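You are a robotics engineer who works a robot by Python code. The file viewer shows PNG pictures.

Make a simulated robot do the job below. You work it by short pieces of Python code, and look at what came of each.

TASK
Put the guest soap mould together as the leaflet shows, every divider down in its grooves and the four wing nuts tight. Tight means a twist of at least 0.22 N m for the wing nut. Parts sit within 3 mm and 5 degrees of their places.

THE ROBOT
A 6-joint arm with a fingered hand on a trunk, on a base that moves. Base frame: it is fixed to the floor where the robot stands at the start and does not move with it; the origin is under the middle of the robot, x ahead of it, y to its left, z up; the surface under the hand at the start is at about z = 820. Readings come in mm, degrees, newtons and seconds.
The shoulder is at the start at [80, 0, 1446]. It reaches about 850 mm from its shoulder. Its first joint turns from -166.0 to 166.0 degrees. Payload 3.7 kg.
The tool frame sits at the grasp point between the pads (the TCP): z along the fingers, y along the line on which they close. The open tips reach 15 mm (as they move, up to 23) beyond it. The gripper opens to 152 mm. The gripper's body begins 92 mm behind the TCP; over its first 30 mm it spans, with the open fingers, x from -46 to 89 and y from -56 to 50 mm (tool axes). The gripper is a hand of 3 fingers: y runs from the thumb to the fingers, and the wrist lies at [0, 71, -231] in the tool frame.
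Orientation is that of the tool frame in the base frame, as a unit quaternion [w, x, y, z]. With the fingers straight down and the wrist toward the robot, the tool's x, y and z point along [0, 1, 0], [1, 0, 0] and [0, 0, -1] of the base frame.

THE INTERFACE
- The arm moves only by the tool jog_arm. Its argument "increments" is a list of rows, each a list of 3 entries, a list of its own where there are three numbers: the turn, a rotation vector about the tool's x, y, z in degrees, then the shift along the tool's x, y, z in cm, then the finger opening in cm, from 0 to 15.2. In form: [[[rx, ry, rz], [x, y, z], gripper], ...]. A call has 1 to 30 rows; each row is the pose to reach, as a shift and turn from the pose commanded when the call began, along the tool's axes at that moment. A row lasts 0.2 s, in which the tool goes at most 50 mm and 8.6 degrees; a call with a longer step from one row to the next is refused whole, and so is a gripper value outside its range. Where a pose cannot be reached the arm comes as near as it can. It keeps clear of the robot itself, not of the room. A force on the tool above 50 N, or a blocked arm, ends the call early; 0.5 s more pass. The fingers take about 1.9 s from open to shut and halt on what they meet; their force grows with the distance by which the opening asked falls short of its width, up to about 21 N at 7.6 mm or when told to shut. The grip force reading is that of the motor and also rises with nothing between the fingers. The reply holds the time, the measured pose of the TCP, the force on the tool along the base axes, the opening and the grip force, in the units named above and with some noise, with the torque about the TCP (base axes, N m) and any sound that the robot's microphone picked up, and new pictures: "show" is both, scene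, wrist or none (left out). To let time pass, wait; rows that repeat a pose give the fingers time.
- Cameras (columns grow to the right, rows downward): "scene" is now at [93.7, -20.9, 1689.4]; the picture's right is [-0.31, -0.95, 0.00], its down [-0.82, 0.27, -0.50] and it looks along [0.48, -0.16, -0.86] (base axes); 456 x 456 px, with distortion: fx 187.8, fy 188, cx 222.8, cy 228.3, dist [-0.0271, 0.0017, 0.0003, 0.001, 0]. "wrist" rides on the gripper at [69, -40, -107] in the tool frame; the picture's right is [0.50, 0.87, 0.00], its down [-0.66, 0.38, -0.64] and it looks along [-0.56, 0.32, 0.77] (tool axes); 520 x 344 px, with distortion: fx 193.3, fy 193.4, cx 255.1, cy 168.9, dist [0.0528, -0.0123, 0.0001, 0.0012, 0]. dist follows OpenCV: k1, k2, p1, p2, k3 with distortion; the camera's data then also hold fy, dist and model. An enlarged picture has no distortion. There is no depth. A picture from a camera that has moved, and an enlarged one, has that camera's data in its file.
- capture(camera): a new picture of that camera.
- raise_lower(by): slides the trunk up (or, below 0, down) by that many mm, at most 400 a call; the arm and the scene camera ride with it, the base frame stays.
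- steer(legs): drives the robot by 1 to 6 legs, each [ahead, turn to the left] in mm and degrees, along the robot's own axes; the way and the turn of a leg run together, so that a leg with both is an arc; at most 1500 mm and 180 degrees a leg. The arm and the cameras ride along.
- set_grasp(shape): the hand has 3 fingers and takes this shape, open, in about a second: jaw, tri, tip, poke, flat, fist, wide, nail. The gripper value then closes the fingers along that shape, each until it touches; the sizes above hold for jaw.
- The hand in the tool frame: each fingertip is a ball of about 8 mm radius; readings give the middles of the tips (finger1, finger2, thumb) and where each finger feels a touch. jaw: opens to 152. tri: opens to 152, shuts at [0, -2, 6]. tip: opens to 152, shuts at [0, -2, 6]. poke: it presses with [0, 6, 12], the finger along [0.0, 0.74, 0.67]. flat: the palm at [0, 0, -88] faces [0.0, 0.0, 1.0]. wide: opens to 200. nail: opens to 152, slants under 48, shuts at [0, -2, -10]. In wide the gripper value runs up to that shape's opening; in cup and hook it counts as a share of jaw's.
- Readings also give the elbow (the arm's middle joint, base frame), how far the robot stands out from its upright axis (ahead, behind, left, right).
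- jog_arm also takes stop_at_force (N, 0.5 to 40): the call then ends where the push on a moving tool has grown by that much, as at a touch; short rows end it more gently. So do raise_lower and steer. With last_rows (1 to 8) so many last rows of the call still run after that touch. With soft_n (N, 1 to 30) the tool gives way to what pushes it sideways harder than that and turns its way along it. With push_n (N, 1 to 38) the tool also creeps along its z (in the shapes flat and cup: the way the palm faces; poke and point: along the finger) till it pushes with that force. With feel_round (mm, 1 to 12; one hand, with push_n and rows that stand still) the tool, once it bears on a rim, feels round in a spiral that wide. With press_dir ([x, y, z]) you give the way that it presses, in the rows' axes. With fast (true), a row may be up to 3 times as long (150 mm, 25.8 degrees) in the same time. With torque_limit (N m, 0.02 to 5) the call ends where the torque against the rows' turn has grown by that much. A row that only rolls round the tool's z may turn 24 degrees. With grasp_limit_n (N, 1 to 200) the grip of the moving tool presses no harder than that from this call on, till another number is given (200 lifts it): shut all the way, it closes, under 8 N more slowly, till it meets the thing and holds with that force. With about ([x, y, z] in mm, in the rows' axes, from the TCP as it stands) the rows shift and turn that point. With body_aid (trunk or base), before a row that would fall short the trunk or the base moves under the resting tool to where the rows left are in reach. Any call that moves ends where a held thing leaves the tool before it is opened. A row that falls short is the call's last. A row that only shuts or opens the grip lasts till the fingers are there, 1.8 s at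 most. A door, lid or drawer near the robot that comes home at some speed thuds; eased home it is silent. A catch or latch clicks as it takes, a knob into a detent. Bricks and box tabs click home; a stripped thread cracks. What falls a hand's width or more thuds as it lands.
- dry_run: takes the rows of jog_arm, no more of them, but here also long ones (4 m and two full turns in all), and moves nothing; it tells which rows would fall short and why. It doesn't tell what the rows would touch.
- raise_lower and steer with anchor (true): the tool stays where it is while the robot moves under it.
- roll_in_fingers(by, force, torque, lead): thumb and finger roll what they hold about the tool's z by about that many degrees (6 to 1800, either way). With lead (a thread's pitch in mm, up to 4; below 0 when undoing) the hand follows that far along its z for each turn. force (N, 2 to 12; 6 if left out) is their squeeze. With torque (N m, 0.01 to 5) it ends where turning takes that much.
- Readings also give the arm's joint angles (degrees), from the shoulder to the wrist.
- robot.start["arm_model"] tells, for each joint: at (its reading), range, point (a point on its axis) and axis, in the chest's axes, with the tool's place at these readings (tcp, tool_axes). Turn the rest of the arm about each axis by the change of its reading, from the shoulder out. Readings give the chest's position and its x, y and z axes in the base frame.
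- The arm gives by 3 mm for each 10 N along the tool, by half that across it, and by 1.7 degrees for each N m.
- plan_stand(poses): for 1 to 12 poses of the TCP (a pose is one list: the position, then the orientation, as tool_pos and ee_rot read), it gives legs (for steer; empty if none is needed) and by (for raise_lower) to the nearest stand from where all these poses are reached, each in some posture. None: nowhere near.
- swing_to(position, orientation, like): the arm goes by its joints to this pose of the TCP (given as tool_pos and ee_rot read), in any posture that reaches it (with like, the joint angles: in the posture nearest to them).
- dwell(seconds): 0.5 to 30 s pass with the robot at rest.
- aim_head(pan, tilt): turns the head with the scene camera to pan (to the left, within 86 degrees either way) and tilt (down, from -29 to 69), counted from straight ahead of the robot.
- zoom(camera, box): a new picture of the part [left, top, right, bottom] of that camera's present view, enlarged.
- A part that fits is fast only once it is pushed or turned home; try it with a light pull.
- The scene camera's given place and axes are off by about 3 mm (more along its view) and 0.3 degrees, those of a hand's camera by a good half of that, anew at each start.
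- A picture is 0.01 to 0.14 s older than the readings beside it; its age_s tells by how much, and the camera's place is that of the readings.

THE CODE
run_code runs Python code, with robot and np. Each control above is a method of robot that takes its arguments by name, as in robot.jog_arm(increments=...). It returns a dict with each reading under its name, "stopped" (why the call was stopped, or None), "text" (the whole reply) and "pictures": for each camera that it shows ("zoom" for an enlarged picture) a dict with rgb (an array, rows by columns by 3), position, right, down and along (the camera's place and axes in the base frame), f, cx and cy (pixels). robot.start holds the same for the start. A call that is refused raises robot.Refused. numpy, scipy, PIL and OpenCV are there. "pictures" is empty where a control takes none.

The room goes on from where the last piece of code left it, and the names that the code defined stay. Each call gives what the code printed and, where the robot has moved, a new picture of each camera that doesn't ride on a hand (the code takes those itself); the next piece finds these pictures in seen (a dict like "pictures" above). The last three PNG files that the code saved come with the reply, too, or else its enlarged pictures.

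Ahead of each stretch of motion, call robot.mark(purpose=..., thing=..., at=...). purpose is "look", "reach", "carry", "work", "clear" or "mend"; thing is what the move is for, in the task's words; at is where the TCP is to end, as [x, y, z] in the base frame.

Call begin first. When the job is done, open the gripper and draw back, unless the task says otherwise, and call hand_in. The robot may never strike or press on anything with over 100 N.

Request:
begin()

```text
The code runs in /workdir/runs/start0.
time_s: 0.0
tool_pos: [536.9, -10.1, 923.5]
ee_rot: [0.0, 0.707, 0.707, -0.001]
wrist_force: [-0.8, -0.1, 0.3]
ft_torque: [0.01, 0.01, -0.02]
finger_gap: 151.9
grip_force: 0.1
shape: jaw
fingertips: [[73.0, 41.7, 5.9], [-72.8, 42.6, 5.6], [0.5, -84.6, 6.1]]
joint angles: [1.0, 50.2, 0.0, 24.9, -0.7, -115.2, -1.1]
elbow: [363.3, -4.4, 1254.1]
trunk travel left (down, up): [-806.0, 34.0]
robot x, y, heading: [0.3, -2.1, 0.1]
stands out: [660.0, 268.0, 304.0, 304.0]
chest position: [0.6, -0.6, 1446.2]
chest axes: [[1.0, 0.0, 0.0], [0.0, 1.0, 0.0], [0.0, 0.0, 1.0]]
head pan, tilt: [-18.2, 59.8]
at 0 s; pictures: scene
```

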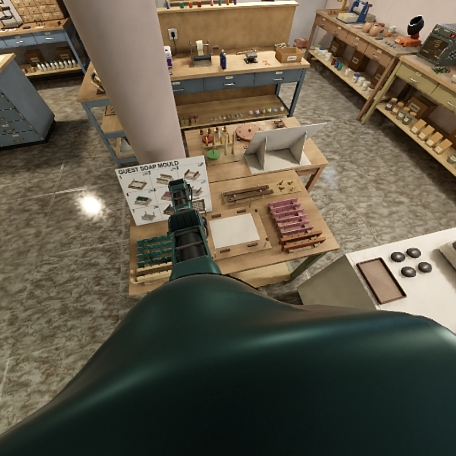

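```python
print(robot.start.keys())
print(robot.start['arm_model'])
for k,v in robot.start['pictures'].items():
    print(k,{a:b for a,b in v.items() if a!='rgb'})
from PIL import Image
def save(p,name):
    Image.fromarray(np.asarray(p['rgb']).astype('uint8')).save(name)
r=robot.zoom(camera='scene',box=[110,150,220,230]); save(r['pictures']['zoom'],'a.png'); print(r['text']); print({a:b for a,b in r['pictures']['zoom'].items() if a!='rgb'}, r['pictures']['zoom']['rgb'].shape)
r=robot.zoom(camera='scene',box=[195,160,345,300]); save(r['pictures']['zoom'],'b.png')
r=robot.capture(camera='wrist'); save(r['pictures']['wrist'],'c.png')
```

```text
dict_keys(['stopped', 'text', 'time_s', 'tool_pos', 'ee_rot', 'wrist_force', 'ft_torque', 'finger_gap', 'grip_force', 'shape', 'fingertips', 'joint angles', 'elbow', 'trunk travel left (down, up)', 'robot x, y, heading', 'stands out', 'chest position', 'chest axes', 'head pan, tilt', 'pictures', 'arm_model'])
{'at': [1.02, 50.25, 0.0, 24.93, -0.72, -115.17, -1.09], 'range': [[-164.0, 164.0], [-66.0, 124.0], [0.0, 0.0], [2.0, 147.0], [-164.0, 164.0], [-115.0, 55.0], [-172.0, 172.0]], 'point': [[79.9, 0.0, 98.3], [79.9, 0.0, 0.1], [158.6, -1.4, -65.4], [364.7, -5.1, -191.2], [436.7, -6.3, -246.5], [608.7, -9.4, -292.1], [563.7, -9.4, -345.7]], 'axis': [[0.0, 0.0, -1.0], [-0.0178, -0.9998, 0.0], [0.0, 0.0, 0.0], [-0.0178, -0.9998, 0.0], [0.9666, -0.0172, -0.2558], [-0.0146, -0.9998, 0.0122], [-0.6427, 0.0, -0.7661]], 'slides': [False, False, False, False, False, False, False], 'tcp': [538.0, -9.4, -522.6], 'tool_axes': [[0.0, 1.0, 0.0], [1.0, 0.0, 0.0001], [0.0001, 0.0, -1.0]]}
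scene {'position': array([  93.7,  -20.9, 1689.4]), 'right': array([-0.312 , -0.9501,  0.    ]), 'down': array([-0.8208,  0.2696, -0.5037]), 'along': array([ 0.4785, -0.1572, -0.8639]), 'f': 187.8, 'cx': 222.8, 'cy': 228.3, 'fy': 188.0, 'dist': array([-0.0271,  0.0017,  0.0003,  0.001 ,  0.    ]), 'model': 'radial', 'age_s': 0.024}
wrist {'position': array([ 498.7,   59.3, 1029.8]), 'right': array([0.8663, 0.4994, 0.0014]), 'down': array([ 0.3813, -0.6632,  0.644 ]), 'along': array([ 0.3225, -0.5574, -0.765 ]), 'f': 193.3, 'cx': 255.1, 'cy': 168.9, 'fy': 193.4, 'dist': array([ 0.0528, -0.0123,  0.0001,  0.0012,  0.    ]), 'model': 'radial', 'age_s': 0.043}
4.08 times; it has an f, cx and cy of its own
{'position': array([  93.7,  -20.9, 1689.4]), 'right': array([-0.312 , -0.9501,  0.    ]), 'down': array([-0.8208,  0.2696, -0.5037]), 'along': array([ 0.4785, -0.1572, -0.8639]), 'f': 765.9, 'cx': 467.5, 'cy': 386.5, 'age_s': 0.024} (456, 456, 3)
at 0 s; pictures: a.png, b.png, c.png
```

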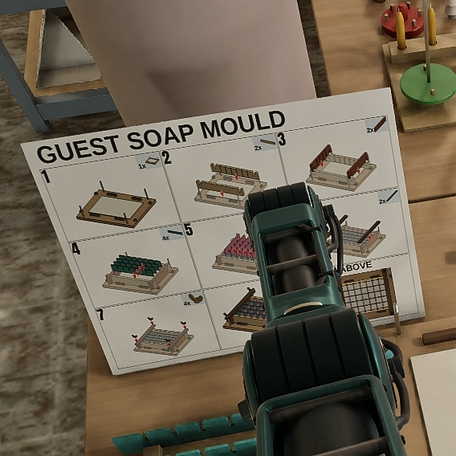

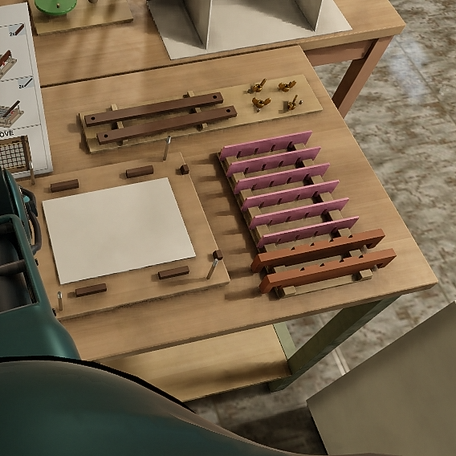

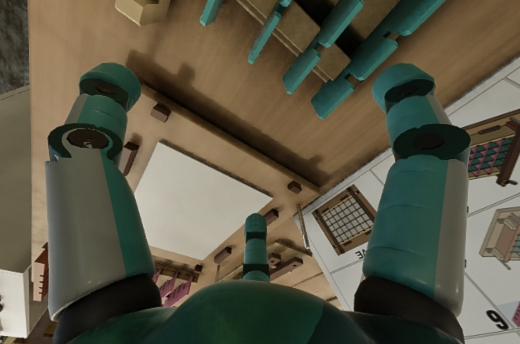

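```python
def z(cam,box,name,scale=2):
    r=robot.zoom(camera=cam,box=box); p=r['pictures']['zoom']
    im=Image.fromarray(np.asarray(p['rgb']).astype('uint8'))
    if scale!=1: im=im.resize((im.width*scale,im.height*scale),Image.LANCZOS)
    im.save(name); return p
p1=z('scene',[118,160,168,210],'a.png')
p2=z('scene',[155,152,205,202],'b.png')
p3=z('scene',[125,180,180,230],'c.png')
```

```text
at 0 s; pictures: a.png, b.png, c.png
```

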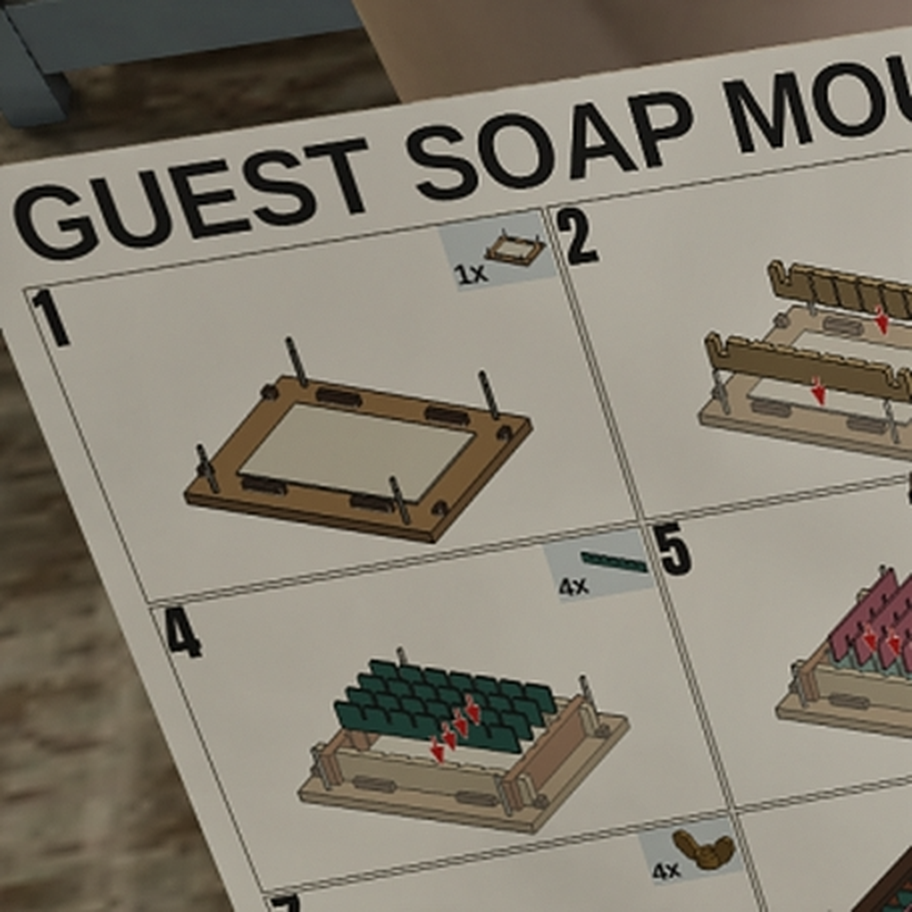

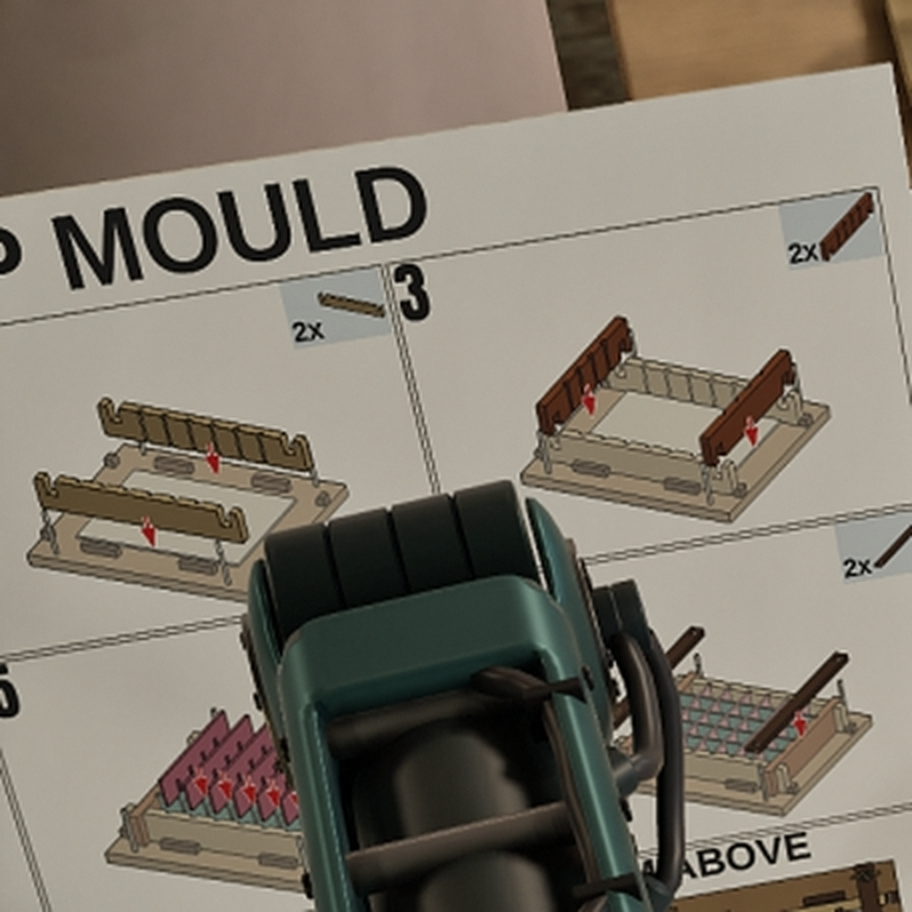

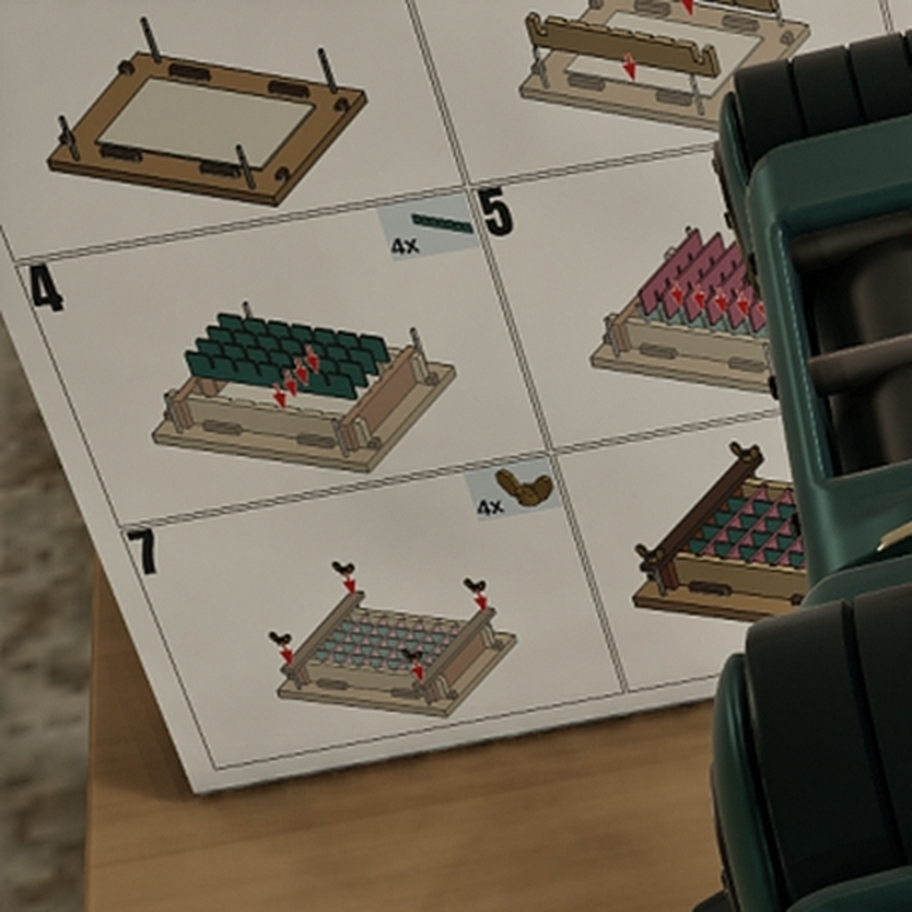

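```python
p1=z('scene',[198,198,274,274],'a.png')
p2=z('scene',[256,188,332,264],'b.png')
p3=z('scene',[122,222,198,298],'c.png')
for p in (p1,p2,p3): print({a:b for a,b in p.items() if a!='rgb'})
```

```text
{'position': array([  93.7,  -20.9, 1689.4]), 'right': array([-0.312 , -0.9501,  0.    ]), 'down': array([-0.8208,  0.2696, -0.5037]), 'along': array([ 0.4785, -0.1572, -0.8639]), 'f': 1123.8, 'cx': 148.7, 'cy': 181.9, 'age_s': 0.024}
{'position': array([  93.7,  -20.9, 1689.4]), 'right': array([-0.312 , -0.9501,  0.    ]), 'down': array([-0.8208,  0.2696, -0.5037]), 'along': array([ 0.4785, -0.1572, -0.8639]), 'f': 1113.4, 'cx': -197.0, 'cy': 241.9, 'age_s': 0.024}
{'position': array([  93.7,  -20.9, 1689.4]), 'right': array([-0.312 , -0.9501,  0.    ]), 'down': array([-0.8208,  0.2696, -0.5037]), 'along': array([ 0.4785, -0.1572, -0.8639]), 'f': 1107.0, 'cx': 601.9, 'cy': 39.2, 'age_s': 0.024}
at 0 s; pictures: a.png, b.png, c.png
```

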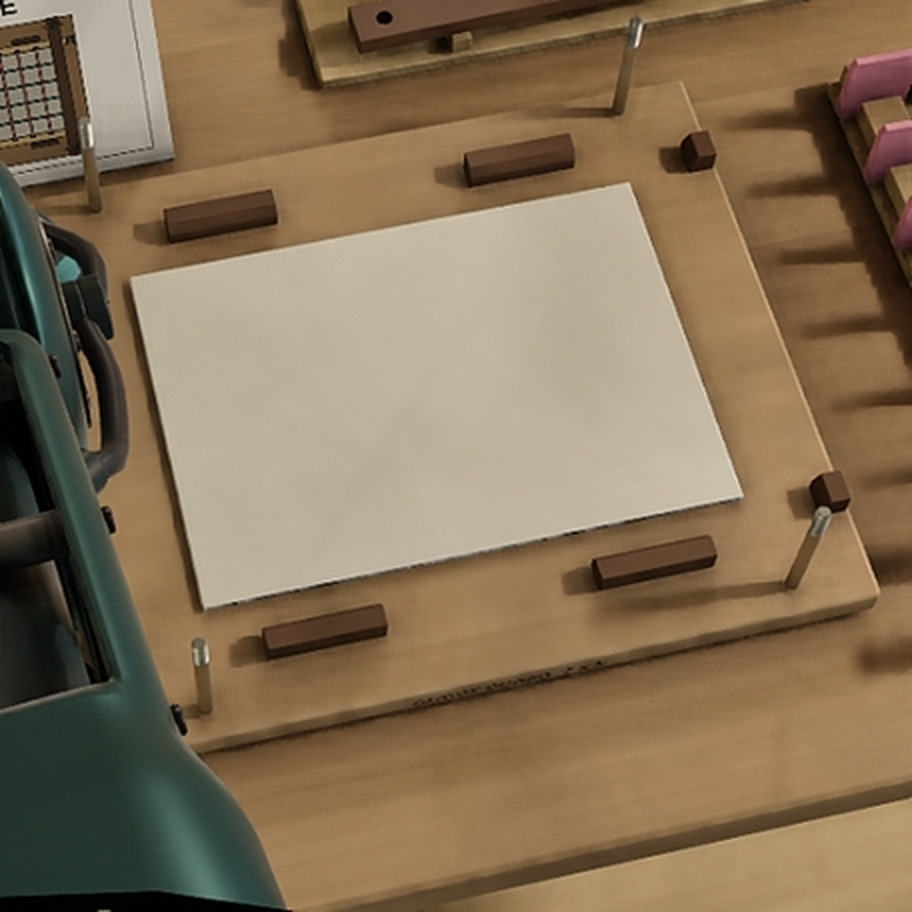

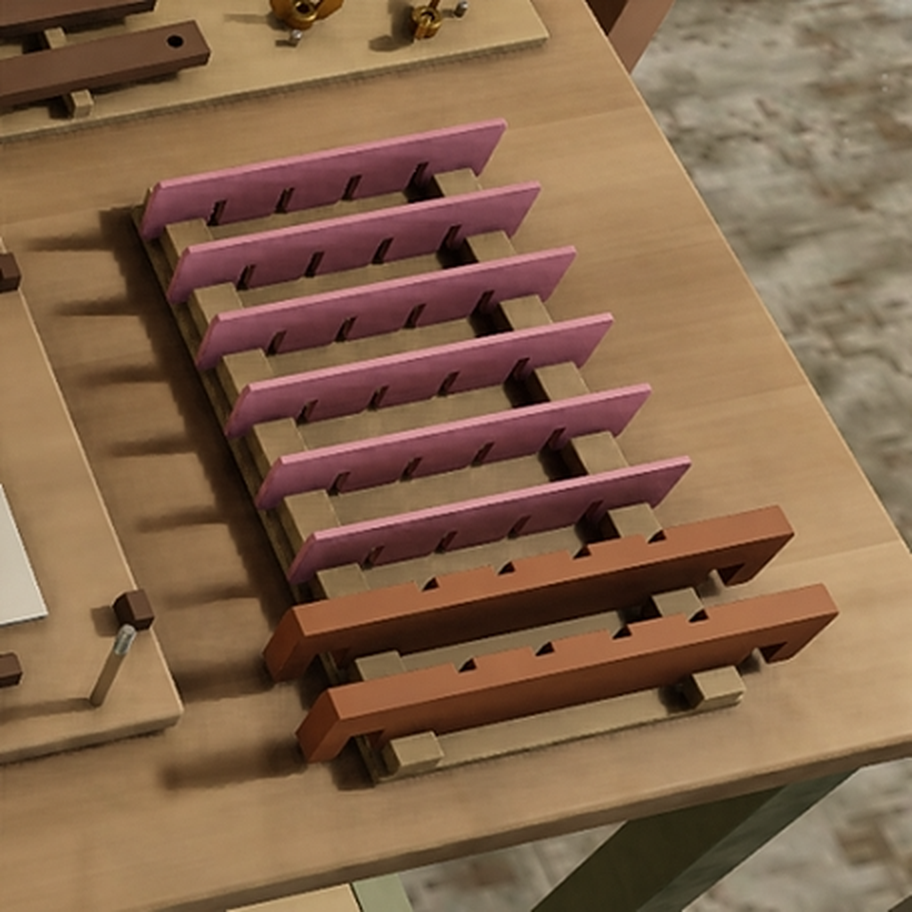

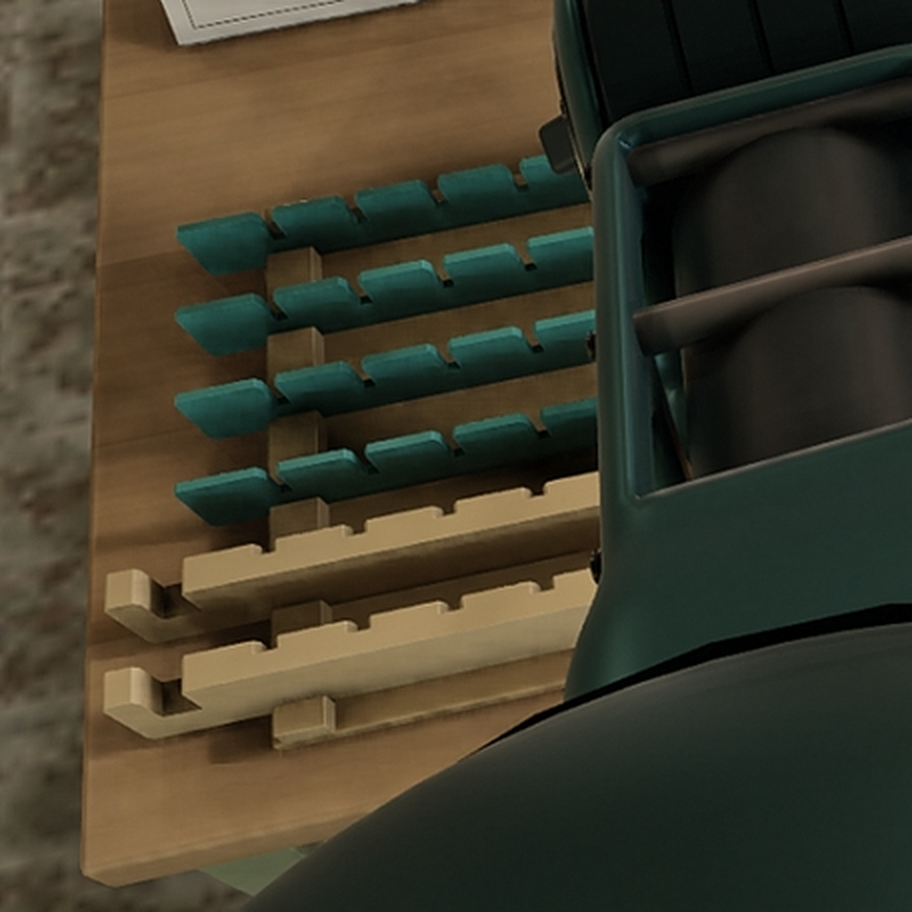

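```python
S={'base':p1,'right':p2,'left':p3}
S['tray']=z('scene',[218,160,302,220],'a.png')
S['w1']=z('wrist',[110,70,330,290],'b.png')
S['w2']=z('wrist',[290,150,410,270],'c.png')
for k in ('tray','w1','w2'): print({a:b for a,b in S[k].items() if a!='rgb'},S[k]['rgb'].shape)
```

```text
{'position': array([  93.7,  -20.9, 1689.4]), 'right': array([-0.312 , -0.9501,  0.    ]), 'down': array([-0.8208,  0.2696, -0.5037]), 'along': array([ 0.4785, -0.1572, -0.8639]), 'f': 1011.8, 'cx': 26.2, 'cy': 435.3, 'age_s': 0.024} (456, 456, 3)
{'position': array([ 498.7,   59.3, 1029.8]), 'right': array([0.8663, 0.4994, 0.0014]), 'down': array([ 0.3813, -0.6632,  0.644 ]), 'along': array([ 0.3225, -0.5574, -0.765 ]), 'f': 310.0, 'cx': 314.2, 'cy': 156.2, 'age_s': 0.043} (347, 520, 3)
{'position': array([ 498.7,   59.3, 1029.8]), 'right': array([0.8663, 0.4994, 0.0014]), 'down': array([ 0.3813, -0.6632,  0.644 ]), 'along': array([ 0.3225, -0.5574, -0.765 ]), 'f': 566.1, 'cx': -10.5, 'cy': 55.0, 'age_s': 0.043} (347, 520, 3)
at 0 s; pictures: a.png, b.png, c.png
```

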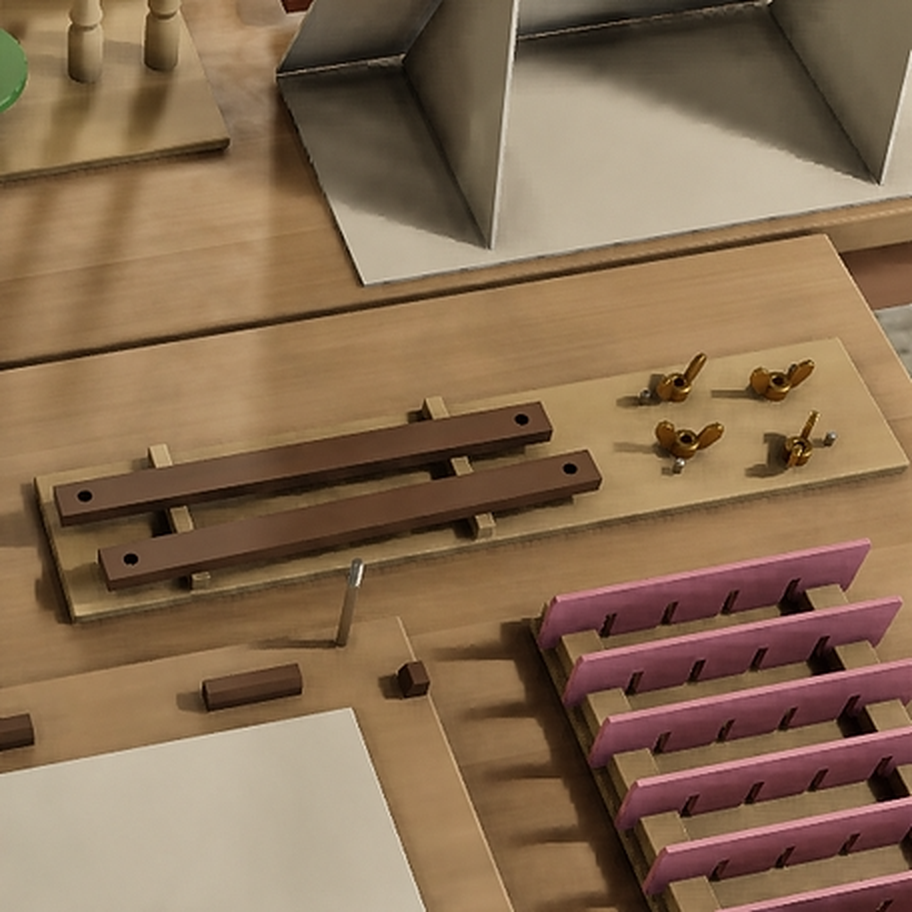

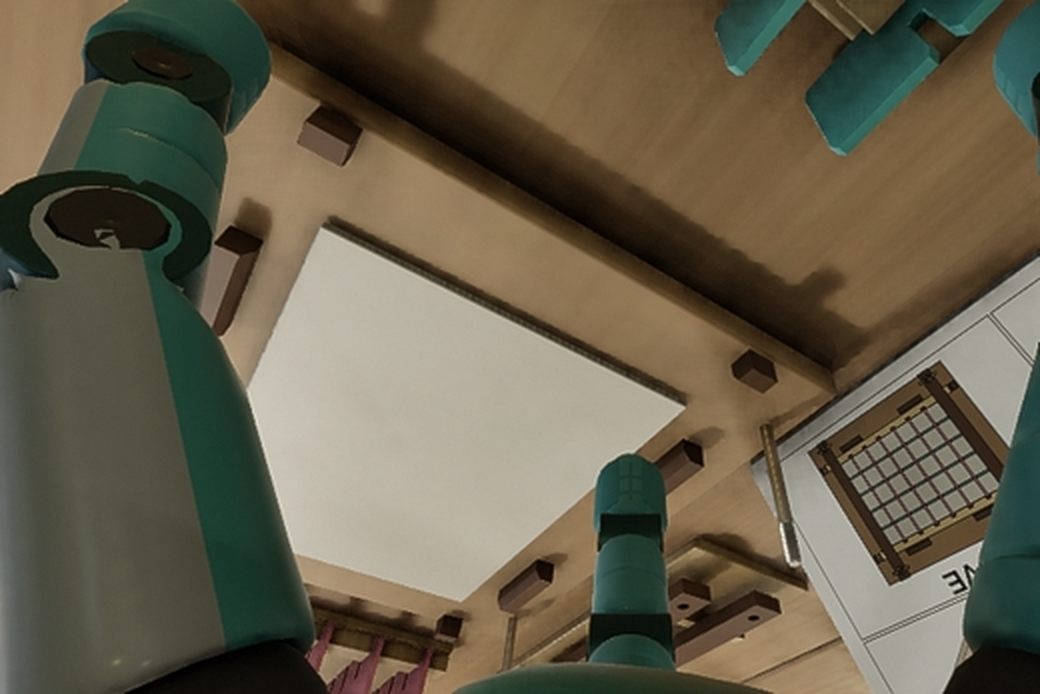

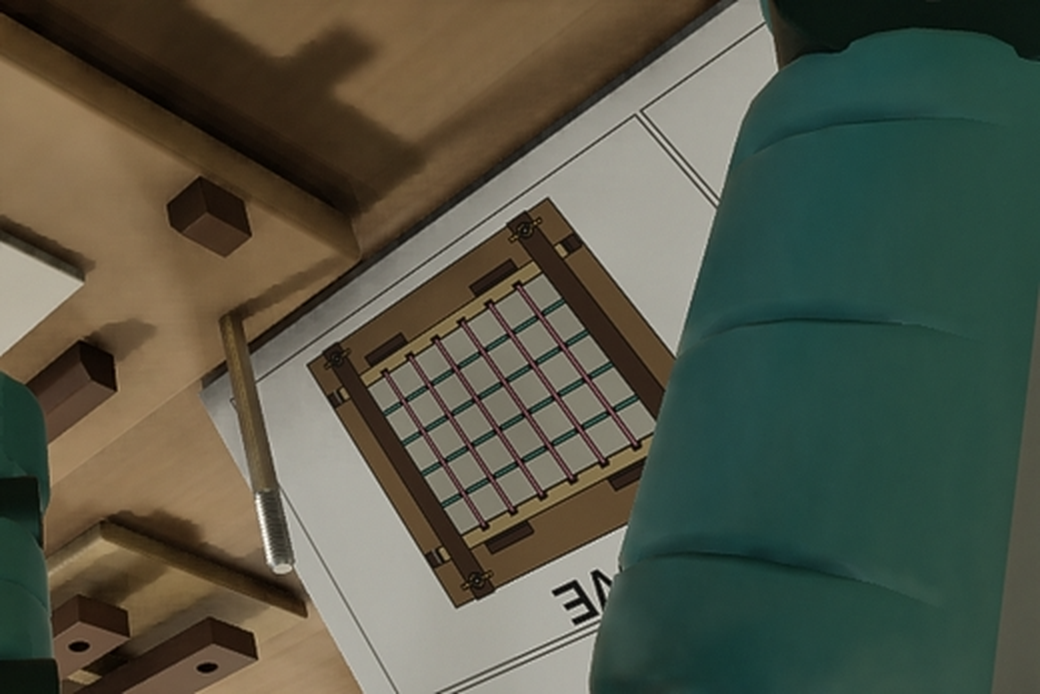

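```python
import cv2
from scipy.spatial.transform import Rotation as Rot
from scipy.optimize import least_squares
np.set_printoptions(precision=1,suppress=True,linewidth=160)
def ray(p,u,v,s=2):
    u=(u+0.5)/s-0.5; v=(v+0.5)/s-0.5
    if 'dist' in p:
        K=np.array([[p['f'],0,p['cx']],[0,p['fy'],p['cy']],[0,0,1.]])
        x,y=cv2.undistortPoints(np.array([[[u,v]]],float),K,np.array(p['dist'],float))[0,0]
    else:
        x=(u-p['cx'])/p['f']; y=(v-p['cy'])/p['f']
    d=x*np.array(p['right'])+y*np.array(p['down'])+np.array(p['along'])
    return np.array(p['position'],float),d/np.linalg.norm(d)
def onz(p,u,v,zz,s=2):
    o,d=ray(p,u,v,s); return o+d*(zz-o[2])/d[2]
def tri(*rs):
    A=np.zeros((3,3));b=np.zeros(3)
    for o,d in rs:
        M=np.eye(3)-np.outer(d,d);A+=M;b+=M@o
    x=np.linalg.solve(A,b)
    return x,[float(np.linalg.norm(np.cross(x-o,d))) for o,d in rs]
def proj(p,X,s=2):
    X=np.atleast_2d(X)-np.array(p['position'])
    x=X@np.array(p['right']);y=X@np.array(p['down']);w=X@np.array(p['along'])
    x=x/w;y=y/w
    if 'dist' in p:
        k1,k2,p1,p2,k3=p['dist'];r2=x*x+y*y;k=1+k1*r2+k2*r2*r2+k3*r2**3
        x,y=x*k+2*p1*x*y+p2*(r2+2*x*x),y*k+p1*(r2+2*y*y)+2*p2*x*y
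    u=x*p['f']+p['cx'];v=y*p.get('fy',p['f'])+p['cy']
    return np.c_[(u+0.5)*s-0.5,(v+0.5)*s-0.5]
B=S['base'];W=S['w1']
for n,a,b in [('FL',(131,277),(687,405)),('NL',(204,608),(323,226)),('FR',(629,183),(463,600))]:
    print(n,tri(ray(B,*a),ray(W,*b)))
print('studFL bot',tri(ray(B,96,209),ray(S['w2'],231,316)))
print('studFL top',tri(ray(B,85,120),ray(S['w2'],282,567)))
for zz in (835,838):
  L=[onz(B,*a,zz) for a in [(131,277),(629,183),(743,496),(204,608)]]
  print(np.array(L),[np.linalg.norm(L[i]-L[i-1]) for i in range(4)])
```

```text
FL (array([ 634. , -119.3,  833.7]), [0.3517725018764658, 0.35177250187670644])
NL (array([ 464.7, -101.3,  838.7]), [2.1042256360963214, 2.1042256360962113])
FR (array([ 608.8, -350.5,  838.2]), [0.4538048656148753, 0.4538048656146479])
studFL bot (array([ 677.3, -114.5,  831.1]), [0.44641167560439077, 0.44641167560442174])
studFL top (array([ 675.4, -114.4,  902.7]), [0.9240092325945936, 0.9240092325945446])
[[ 633.6 -119.2  835. ]
 [ 611.3 -351.9  835. ]
 [ 446.2 -336.1  835. ]
 [ 468.1 -103.   835. ]] [np.float64(166.25690443083528), np.float64(233.75629778680872), np.float64(165.84047892196674), np.float64(234.07813036577247)]
[[ 631.7 -118.8  838. ]
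 [ 609.5 -350.7  838. ]
 [ 445.  -335.   838. ]
 [ 466.8 -102.7  838. ]] [np.float64(165.67313721022137), np.float64(232.93552426929887), np.float64(165.25817386957223), np.float64(233.25622681813988)]
at 0 s; pictures: none, as the robot has not moved
```

```python
S['w3']=z('wrist',[100,0,300,130],'a.png')
S['w4']=z('wrist',[250,0,450,130],'b.png')
S['w5']=z('wrist',[400,90,520,344],'c.png')
print(robot.start['text'])
```

```text
time_s: 0.0
tool_pos: [536.9, -10.1, 923.5]
ee_rot: [0.0, 0.707, 0.707, -0.001]
wrist_force: [-0.8, -0.1, 0.3]
ft_torque: [0.01, 0.01, -0.02]
finger_gap: 151.9
grip_force: 0.1
shape: jaw
fingertips: [[73.0, 41.7, 5.9], [-72.8, 42.6, 5.6], [0.5, -84.6, 6.1]]
joint angles: [1.0, 50.2, 0.0, 24.9, -0.7, -115.2, -1.1]
elbow: [363.3, -4.4, 1254.1]
trunk travel left (down, up): [-806.0, 34.0]
robot x, y, heading: [0.3, -2.1, 0.1]
stands out: [660.0, 268.0, 304.0, 304.0]
chest position: [0.6, -0.6, 1446.2]
chest axes: [[1.0, 0.0, 0.0], [0.0, 1.0, 0.0], [0.0, 0.0, 1.0]]
head pan, tilt: [-18.2, 59.8]
at 0 s; pictures: a.png, b.png, c.png
```

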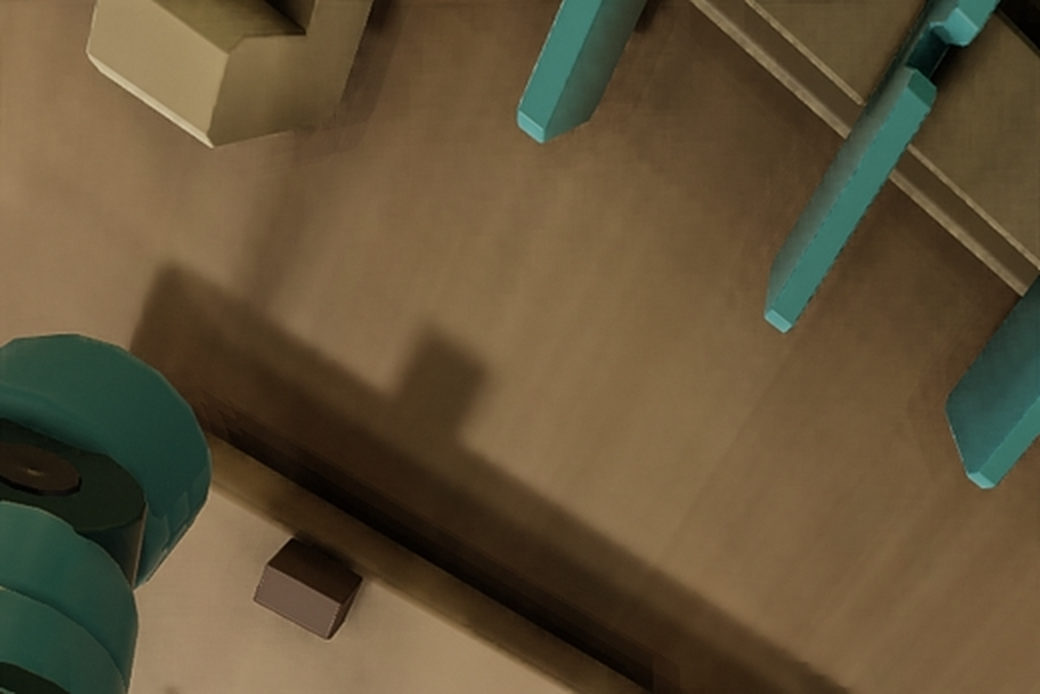

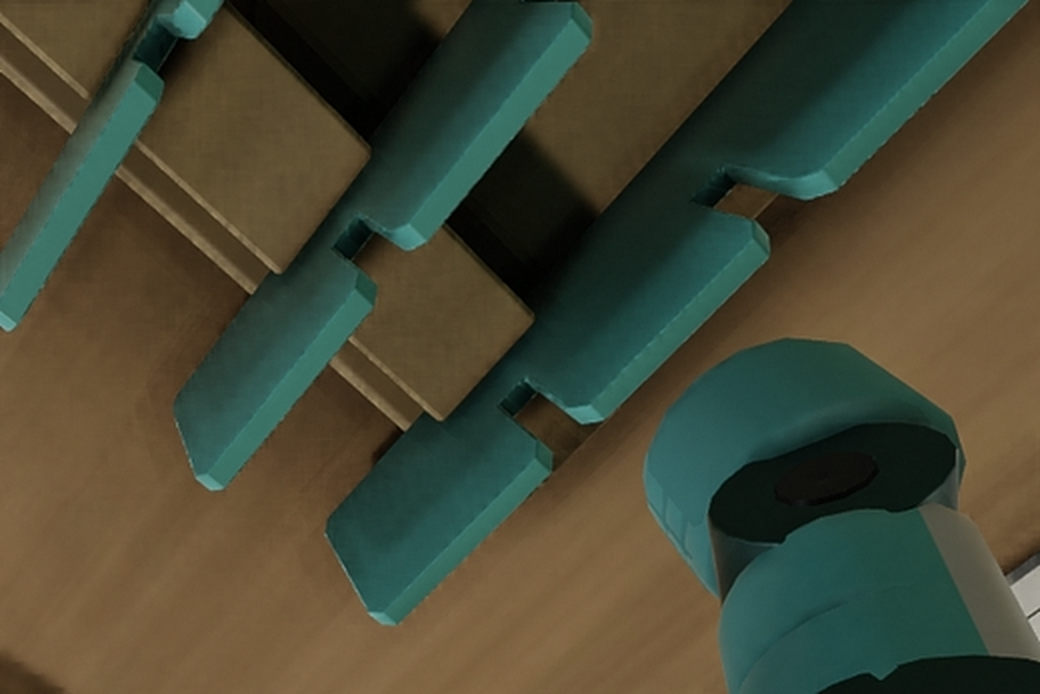

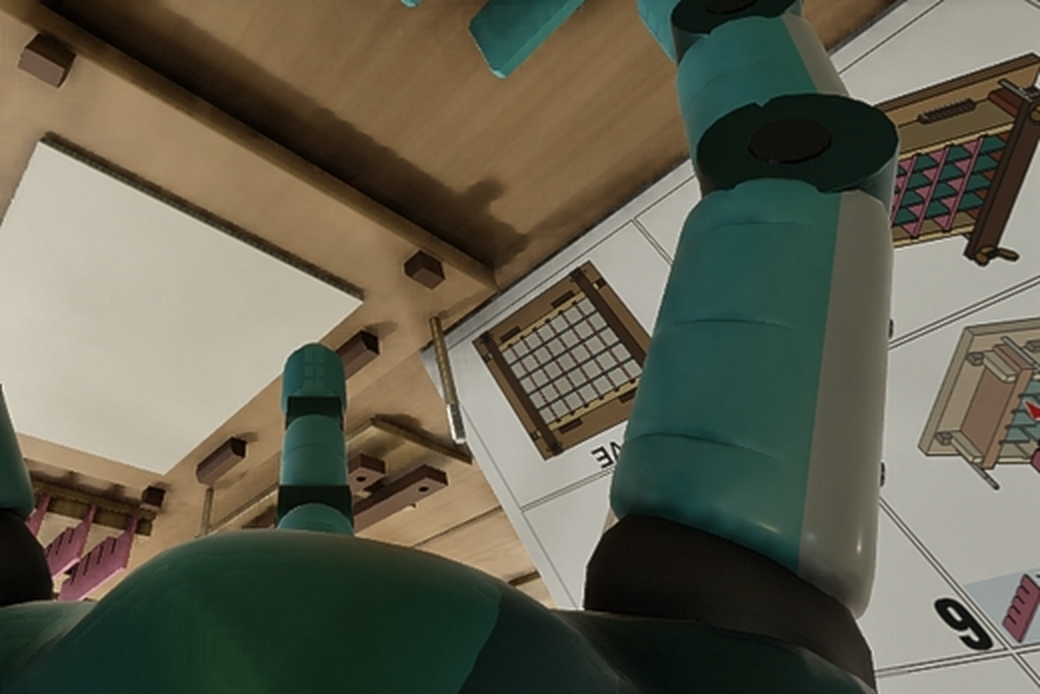

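```python
Lf=S['left'];Rt=S['right'];Tr=S['tray']
for zz in (855,865):
    print('z',zz)
    print('teal left',np.array([onz(Lf,*a,zz) for a in [(177,236),(175,317),(174,401),(175,491)]]))
    print('teal right(wrist)',np.array([onz(S['w3'],*a,zz) for a in [(537,132),(780,318),(982,478)]]+[onz(S['w4'],385,615,zz)]))
    print('wall left',np.array([onz(Lf,*a,zz) for a in [(107,575),(106,604),(104,673),(104,705)]]))
    print('wall right',np.array([onz(S['w3'],*a,zz) for a in [(88,52),(211,137)]]))
    print('pink',np.array([onz(Rt,*a,zz) for a in [(160,185),(506,121),(315,537),(690,459)]]))
    print('end',np.array([onz(Rt,*a,zz) for a in [(293,609),(304,637),(777,506),(793,534),(326,690),(338,720),(821,584),(838,614)]]))
print('bars',np.array([onz(Tr,*a,845) for a in [(85,496),(521,420),(131,559),(570,469)]]))
print('nuts',np.array([onz(Tr,*a,836) for a in [(678,381),(778,381),(686,440),(799,447)]]))
print('studs',np.array([onz(B,*a,832) for a in [(96,209),(619,112),(792,586),(205,710)]]))
print('table',np.array([onz(Lf,85,875,820),onz(Rt,905,750,820),onz(Rt,200,895,820),onz(Tr,828,236,820)]))
P0=robot.start['pictures']['scene']
print('leaflet bottom',onz(Lf,177,44,820),onz(B,173,158,820))
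```

```text
z 855
teal left [[617.8 259.9 855. ]
 [580.2 264.  855. ]
 [542.7 267.7 855. ]
 [503.9 270.7 855. ]]
teal right(wrist) [[473.2  30.6 855. ]
 [513.3  27.3 855. ]
 [554.3  23.3 855. ]
 [595.4  19.6 855. ]]
wall left [[477.4 298.7 855. ]
 [465.9 299.9 855. ]
 [438.9 302.6 855. ]
 [426.6 303.5 855. ]]
wall right [[418.7   9.1 855. ]
 [434.4   7.6 855. ]]
pink [[ 629.5 -471.1  855. ]
 [ 612.9 -645.3  855. ]
 [ 436.5 -452.6  855. ]
 [ 420.4 -626.2  855. ]]
end [[ 408.3 -427.8  855. ]
 [ 395.1 -426.1  855. ]
 [ 388.1 -649.   855. ]
 [ 374.  -647.7  855. ]
 [ 370.4 -423.5  855. ]
 [ 356.7 -421.9  855. ]
 [ 349.3 -645.3  855. ]
 [ 334.8 -643.9  855. ]]
z 865
teal left [[611.5 256.6 865. ]
 [574.4 260.6 865. ]
 [537.3 264.2 865. ]
 [499.  267.2 865. ]]
teal right(wrist) [[474.6  32.3 865. ]
 [512.5  29.2 865. ]
 [551.1  25.3 865. ]
 [589.9  21.9 865. ]]
wall left [[472.8 294.8 865. ]
 [461.4 296.  865. ]
 [434.7 298.7 865. ]
 [422.6 299.6 865. ]]
wall right [[423.2  12.  865. ]
 [438.1  10.6 865. ]]
pink [[ 623.1 -465.7  865. ]
 [ 606.6 -637.8  865. ]
 [ 432.4 -447.4  865. ]
 [ 416.5 -619.   865. ]]
end [[ 404.5 -422.9  865. ]
 [ 391.4 -421.3  865. ]
 [ 384.5 -641.5  865. ]
 [ 370.6 -640.2  865. ]
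 [ 367.  -418.7  865. ]
 [ 353.6 -417.1  865. ]
 [ 346.3 -637.8  865. ]
 [ 332.  -636.4  865. ]]
bars [[ 779.4 -264.5  845. ]
 [ 755.7 -511.9  845. ]
 [ 730.6 -273.8  845. ]
 [ 714.9 -522.3  845. ]]
nuts [[ 761.9 -614.4  836. ]
 [ 744.2 -668.4  836. ]
 [ 720.6 -598.3  836. ]
 [ 696.3 -655.6  836. ]]
studs [[ 676.2 -114.5  832. ]
 [ 652.4 -364.1  832. ]
 [ 402.4 -339.5  832. ]
 [ 426.3  -90.5  832. ]]
table [[ 377.5  328.6  820. ]
 [ 280.6 -659.8  820. ]
 [ 315.4 -348.7  820. ]
 [ 853.2 -767.   820. ]]
leaflet bottom [739.9 262.9 820. ] [ 701.  -158.2  820. ]
at 0 s; pictures: none, as the robot has not moved
```

```python
AM=robot.start['arm_model']
JI=[0,1,3,4,5,6]
def fk(q):
    R=np.eye(3);t=np.zeros(3);pts=[]
    for i in JI:
        a=np.array(AM['axis'][i]);p=np.array(AM['point'][i])
        pts.append(R@p+t)
        Ri=Rot.from_rotvec(a/np.linalg.norm(a)*np.radians(q[i]-AM['at'][i])).as_matrix()
        t=R@(p-Ri@p)+t;R=R@Ri
    return R@np.array(AM['tcp'])+t,R@np.array(AM['tool_axes']).T,pts
def Rz(a): return Rot.from_euler('z',a,degrees=True).as_matrix()
R0=np.array([[0,1,0],[1,0,0],[0,0,-1.]]).T
def Ryaw(a): return Rz(a)@R0
def quat(R):
    x,y,z_,w=Rot.from_matrix(R).as_quat();return [float(w),float(x),float(y),float(z_)]
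def q2R(q): return Rot.from_quat([q[1],q[2],q[3],q[0]]).as_matrix()
lo=np.array([AM['range'][i][0] for i in JI]);hi=np.array([AM['range'][i][1] for i in JI])
def ik(P,R,q0,chest=(0,0,1446.2),head=0):
    Pc=Rz(-head)@(np.array(P,float)-np.array(chest));Rc=Rz(-head)@R
    def full(x):
        q=np.zeros(7);q[JI]=x;return q
    def f(x):
        p,r,_=fk(full(x));return np.r_[p-Pc,300*Rot.from_matrix(r@Rc.T).as_rotvec()]
    x0=np.clip(np.array(q0)[JI],lo+1e-3,hi-1e-3)
    s=least_squares(f,x0,bounds=(lo,hi),max_nfev=60)
    return full(s.x),np.linalg.norm(s.fun)
q0=np.array(AM['at'])
TH=-5.5
for zc in (1446,1300,1200):
  print('chest',zc)
  for P in [(430,155,860),(600,145,860),(450,-220,870),(630,-236,870)]:
    for yaw in (0,90,-90,180):
        best=[]
        for seed in ([0,30,0,60,0,-100,0],[0,30,0,60,0,-20,170],[0,30,0,60,0,-20,-170],[0,30,0,60,40,-70,90],[0,30,0,60,-40,-70,-90]):
            q,e=ik(P,Ryaw(yaw+TH),seed,(0,0,zc))
            if e<1 and not any(np.abs(q-b).max()<2 for b in best): best.append(q)
        print(P,yaw,[np.round(b[JI]).astype(int).tolist() for b in best])
```

```text
chest 1446
(430, 155, 860) 0 []
(430, 155, 860) 90 [[-32, 23, 63, -33, -110, -57]]
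(430, 155, 860) -90 [[-14, 9, 83, 38, -80, 106]]
(430, 155, 860) 180 [[-30, 4, 90, -25, -62, -139]]
(600, 145, 860) 0 []
(600, 145, 860) 90 []
(600, 145, 860) -90 []
(600, 145, 860) 180 [[-19, 36, 38, -24, -40, -142]]
(450, -220, 870) 0 [[27, 44, 25, -14, -107, -21]]
(450, -220, 870) 90 [[22, 19, 71, -39, -80, -103]]
(450, -220, 870) -90 [[39, 32, 49, 34, -103, 58]]
(450, -220, 870) 180 [[35, 12, 82, 22, -59, 145]]
(630, -236, 870) 0 []
(630, -236, 870) 90 []
(630, -236, 870) -90 []
(630, -236, 870) 180 []
chest 1300
(430, 155, 860) 0 []
(430, 155, 860) 90 []
(430, 155, 860) -90 [[-14, 14, 109, 39, -104, 125]]
(430, 155, 860) 180 [[-30, 9, 116, -22, -91, -152]]
(600, 145, 860) 0 []
(600, 145, 860) 90 [[-22, 62, 19, -35, -100, -62]]
(600, 145, 860) -90 [[-8, 42, 60, 39, -90, 108]]
(600, 145, 860) 180 [[-19, 33, 77, -16, -73, -156]]
(450, -220, 870) 0 []
(450, -220, 870) 90 [[22, 22, 98, -39, -104, -122]]
(450, -220, 870) -90 []
(450, -220, 870) 180 [[35, 17, 107, 19, -88, 156]]
(630, -236, 870) 0 []
(630, -236, 870) 90 []
(630, -236, 870) -90 []
(630, -236, 870) 180 [[26, 45, 55, 14, -63, 158]]
chest 1200
(430, 155, 860) 0 []
(430, 155, 860) 90 []
(430, 155, 860) -90 []
(430, 155, 860) 180 [[-30, 20, 127, -24, -111, -160]]
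(600, 145, 860) 0 []
(600, 145, 860) 90 []
(600, 145, 860) -90 [[-8, 47, 72, 40, -104, 119]]
(600, 145, 860) 180 [[-19, 40, 88, -15, -90, -161]]
(450, -220, 870) 0 []
(450, -220, 870) 90 []
(450, -220, 870) -90 []
(450, -220, 870) 180 [[35, 27, 117, 20, -107, 162]]
(630, -236, 870) 0 []
(630, -236, 870) 90 [[17, 62, 41, -39, -94, -107]]
(630, -236, 870) -90 []
(630, -236, 870) 180 [[26, 50, 68, 13, -80, 162]]
at 0 s; pictures: none, as the robot has not moved
```

```python
def pose(P,yaw): return [float(x) for x in P]+quat(Ryaw(yaw+TH))
sets={'nuts':[pose((762,-614,840),180),pose((744,-668,840),180)],
'nuts+studs':[pose((762,-614,840),180),pose((744,-668,840),180),pose((676,-114,910),180),pose((402,-340,910),180)],
'bars':[pose((767,-388,845),180),pose((552,-103,885),-90),pose((528,-352,885),-90)],
'walls':[pose((430,155,860),180),pose((450,-219,865),180),pose((467,151,860),0),pose((630,-236,865),180)],
'all':[pose((608,140,860),180),pose((615,-552,860),180),pose((540,-310,870),-90),pose((540,-145,870),-90),pose((630,-236,865),180),pose((357,-527,860),180)],
'far':[pose((900,-300,845),180)]}
for k,v in sets.items():
    try:
        r=robot.plan_stand(poses=v);print(k,r['text'])
    except Exception as e: print(k,e)
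for zz in (0,750,900):
    print(zz,[onz(P0,*a,zz,1) for a in [(345,255),(380,310),(298,290),(456,228)]])
z('scene',[270,200,456,386],'a.png');
```

```text
nuts legs: [[0.0, -63.4], [1173.9, 0.0], [0.0, 63.4]]
by: -200.0
nuts+studs legs: None
by: None
bars legs: None
by: None
walls legs: None
by: None
all legs: None
by: None
far legs: None
by: None
0 [array([  374.8, -1361.6,     0. ]), array([ -143.3, -1340.6,     0. ]), array([ 228. , -760.1,    0. ]), array([  246.8, -2727.3,     0. ])]
750 [array([ 250. , -766.4,  750. ]), array([ -38.1, -754.7,  750. ]), array([ 168.4, -431.9,  750. ]), array([  178.8, -1525.8,   750. ])]
900 [array([ 225.1, -647.4,  900. ]), array([ -17. , -637.6,  900. ]), array([ 156.4, -366.3,  900. ]), array([  165.3, -1285.5,   900. ])]
at 0 s; pictures: scene, a.png
```

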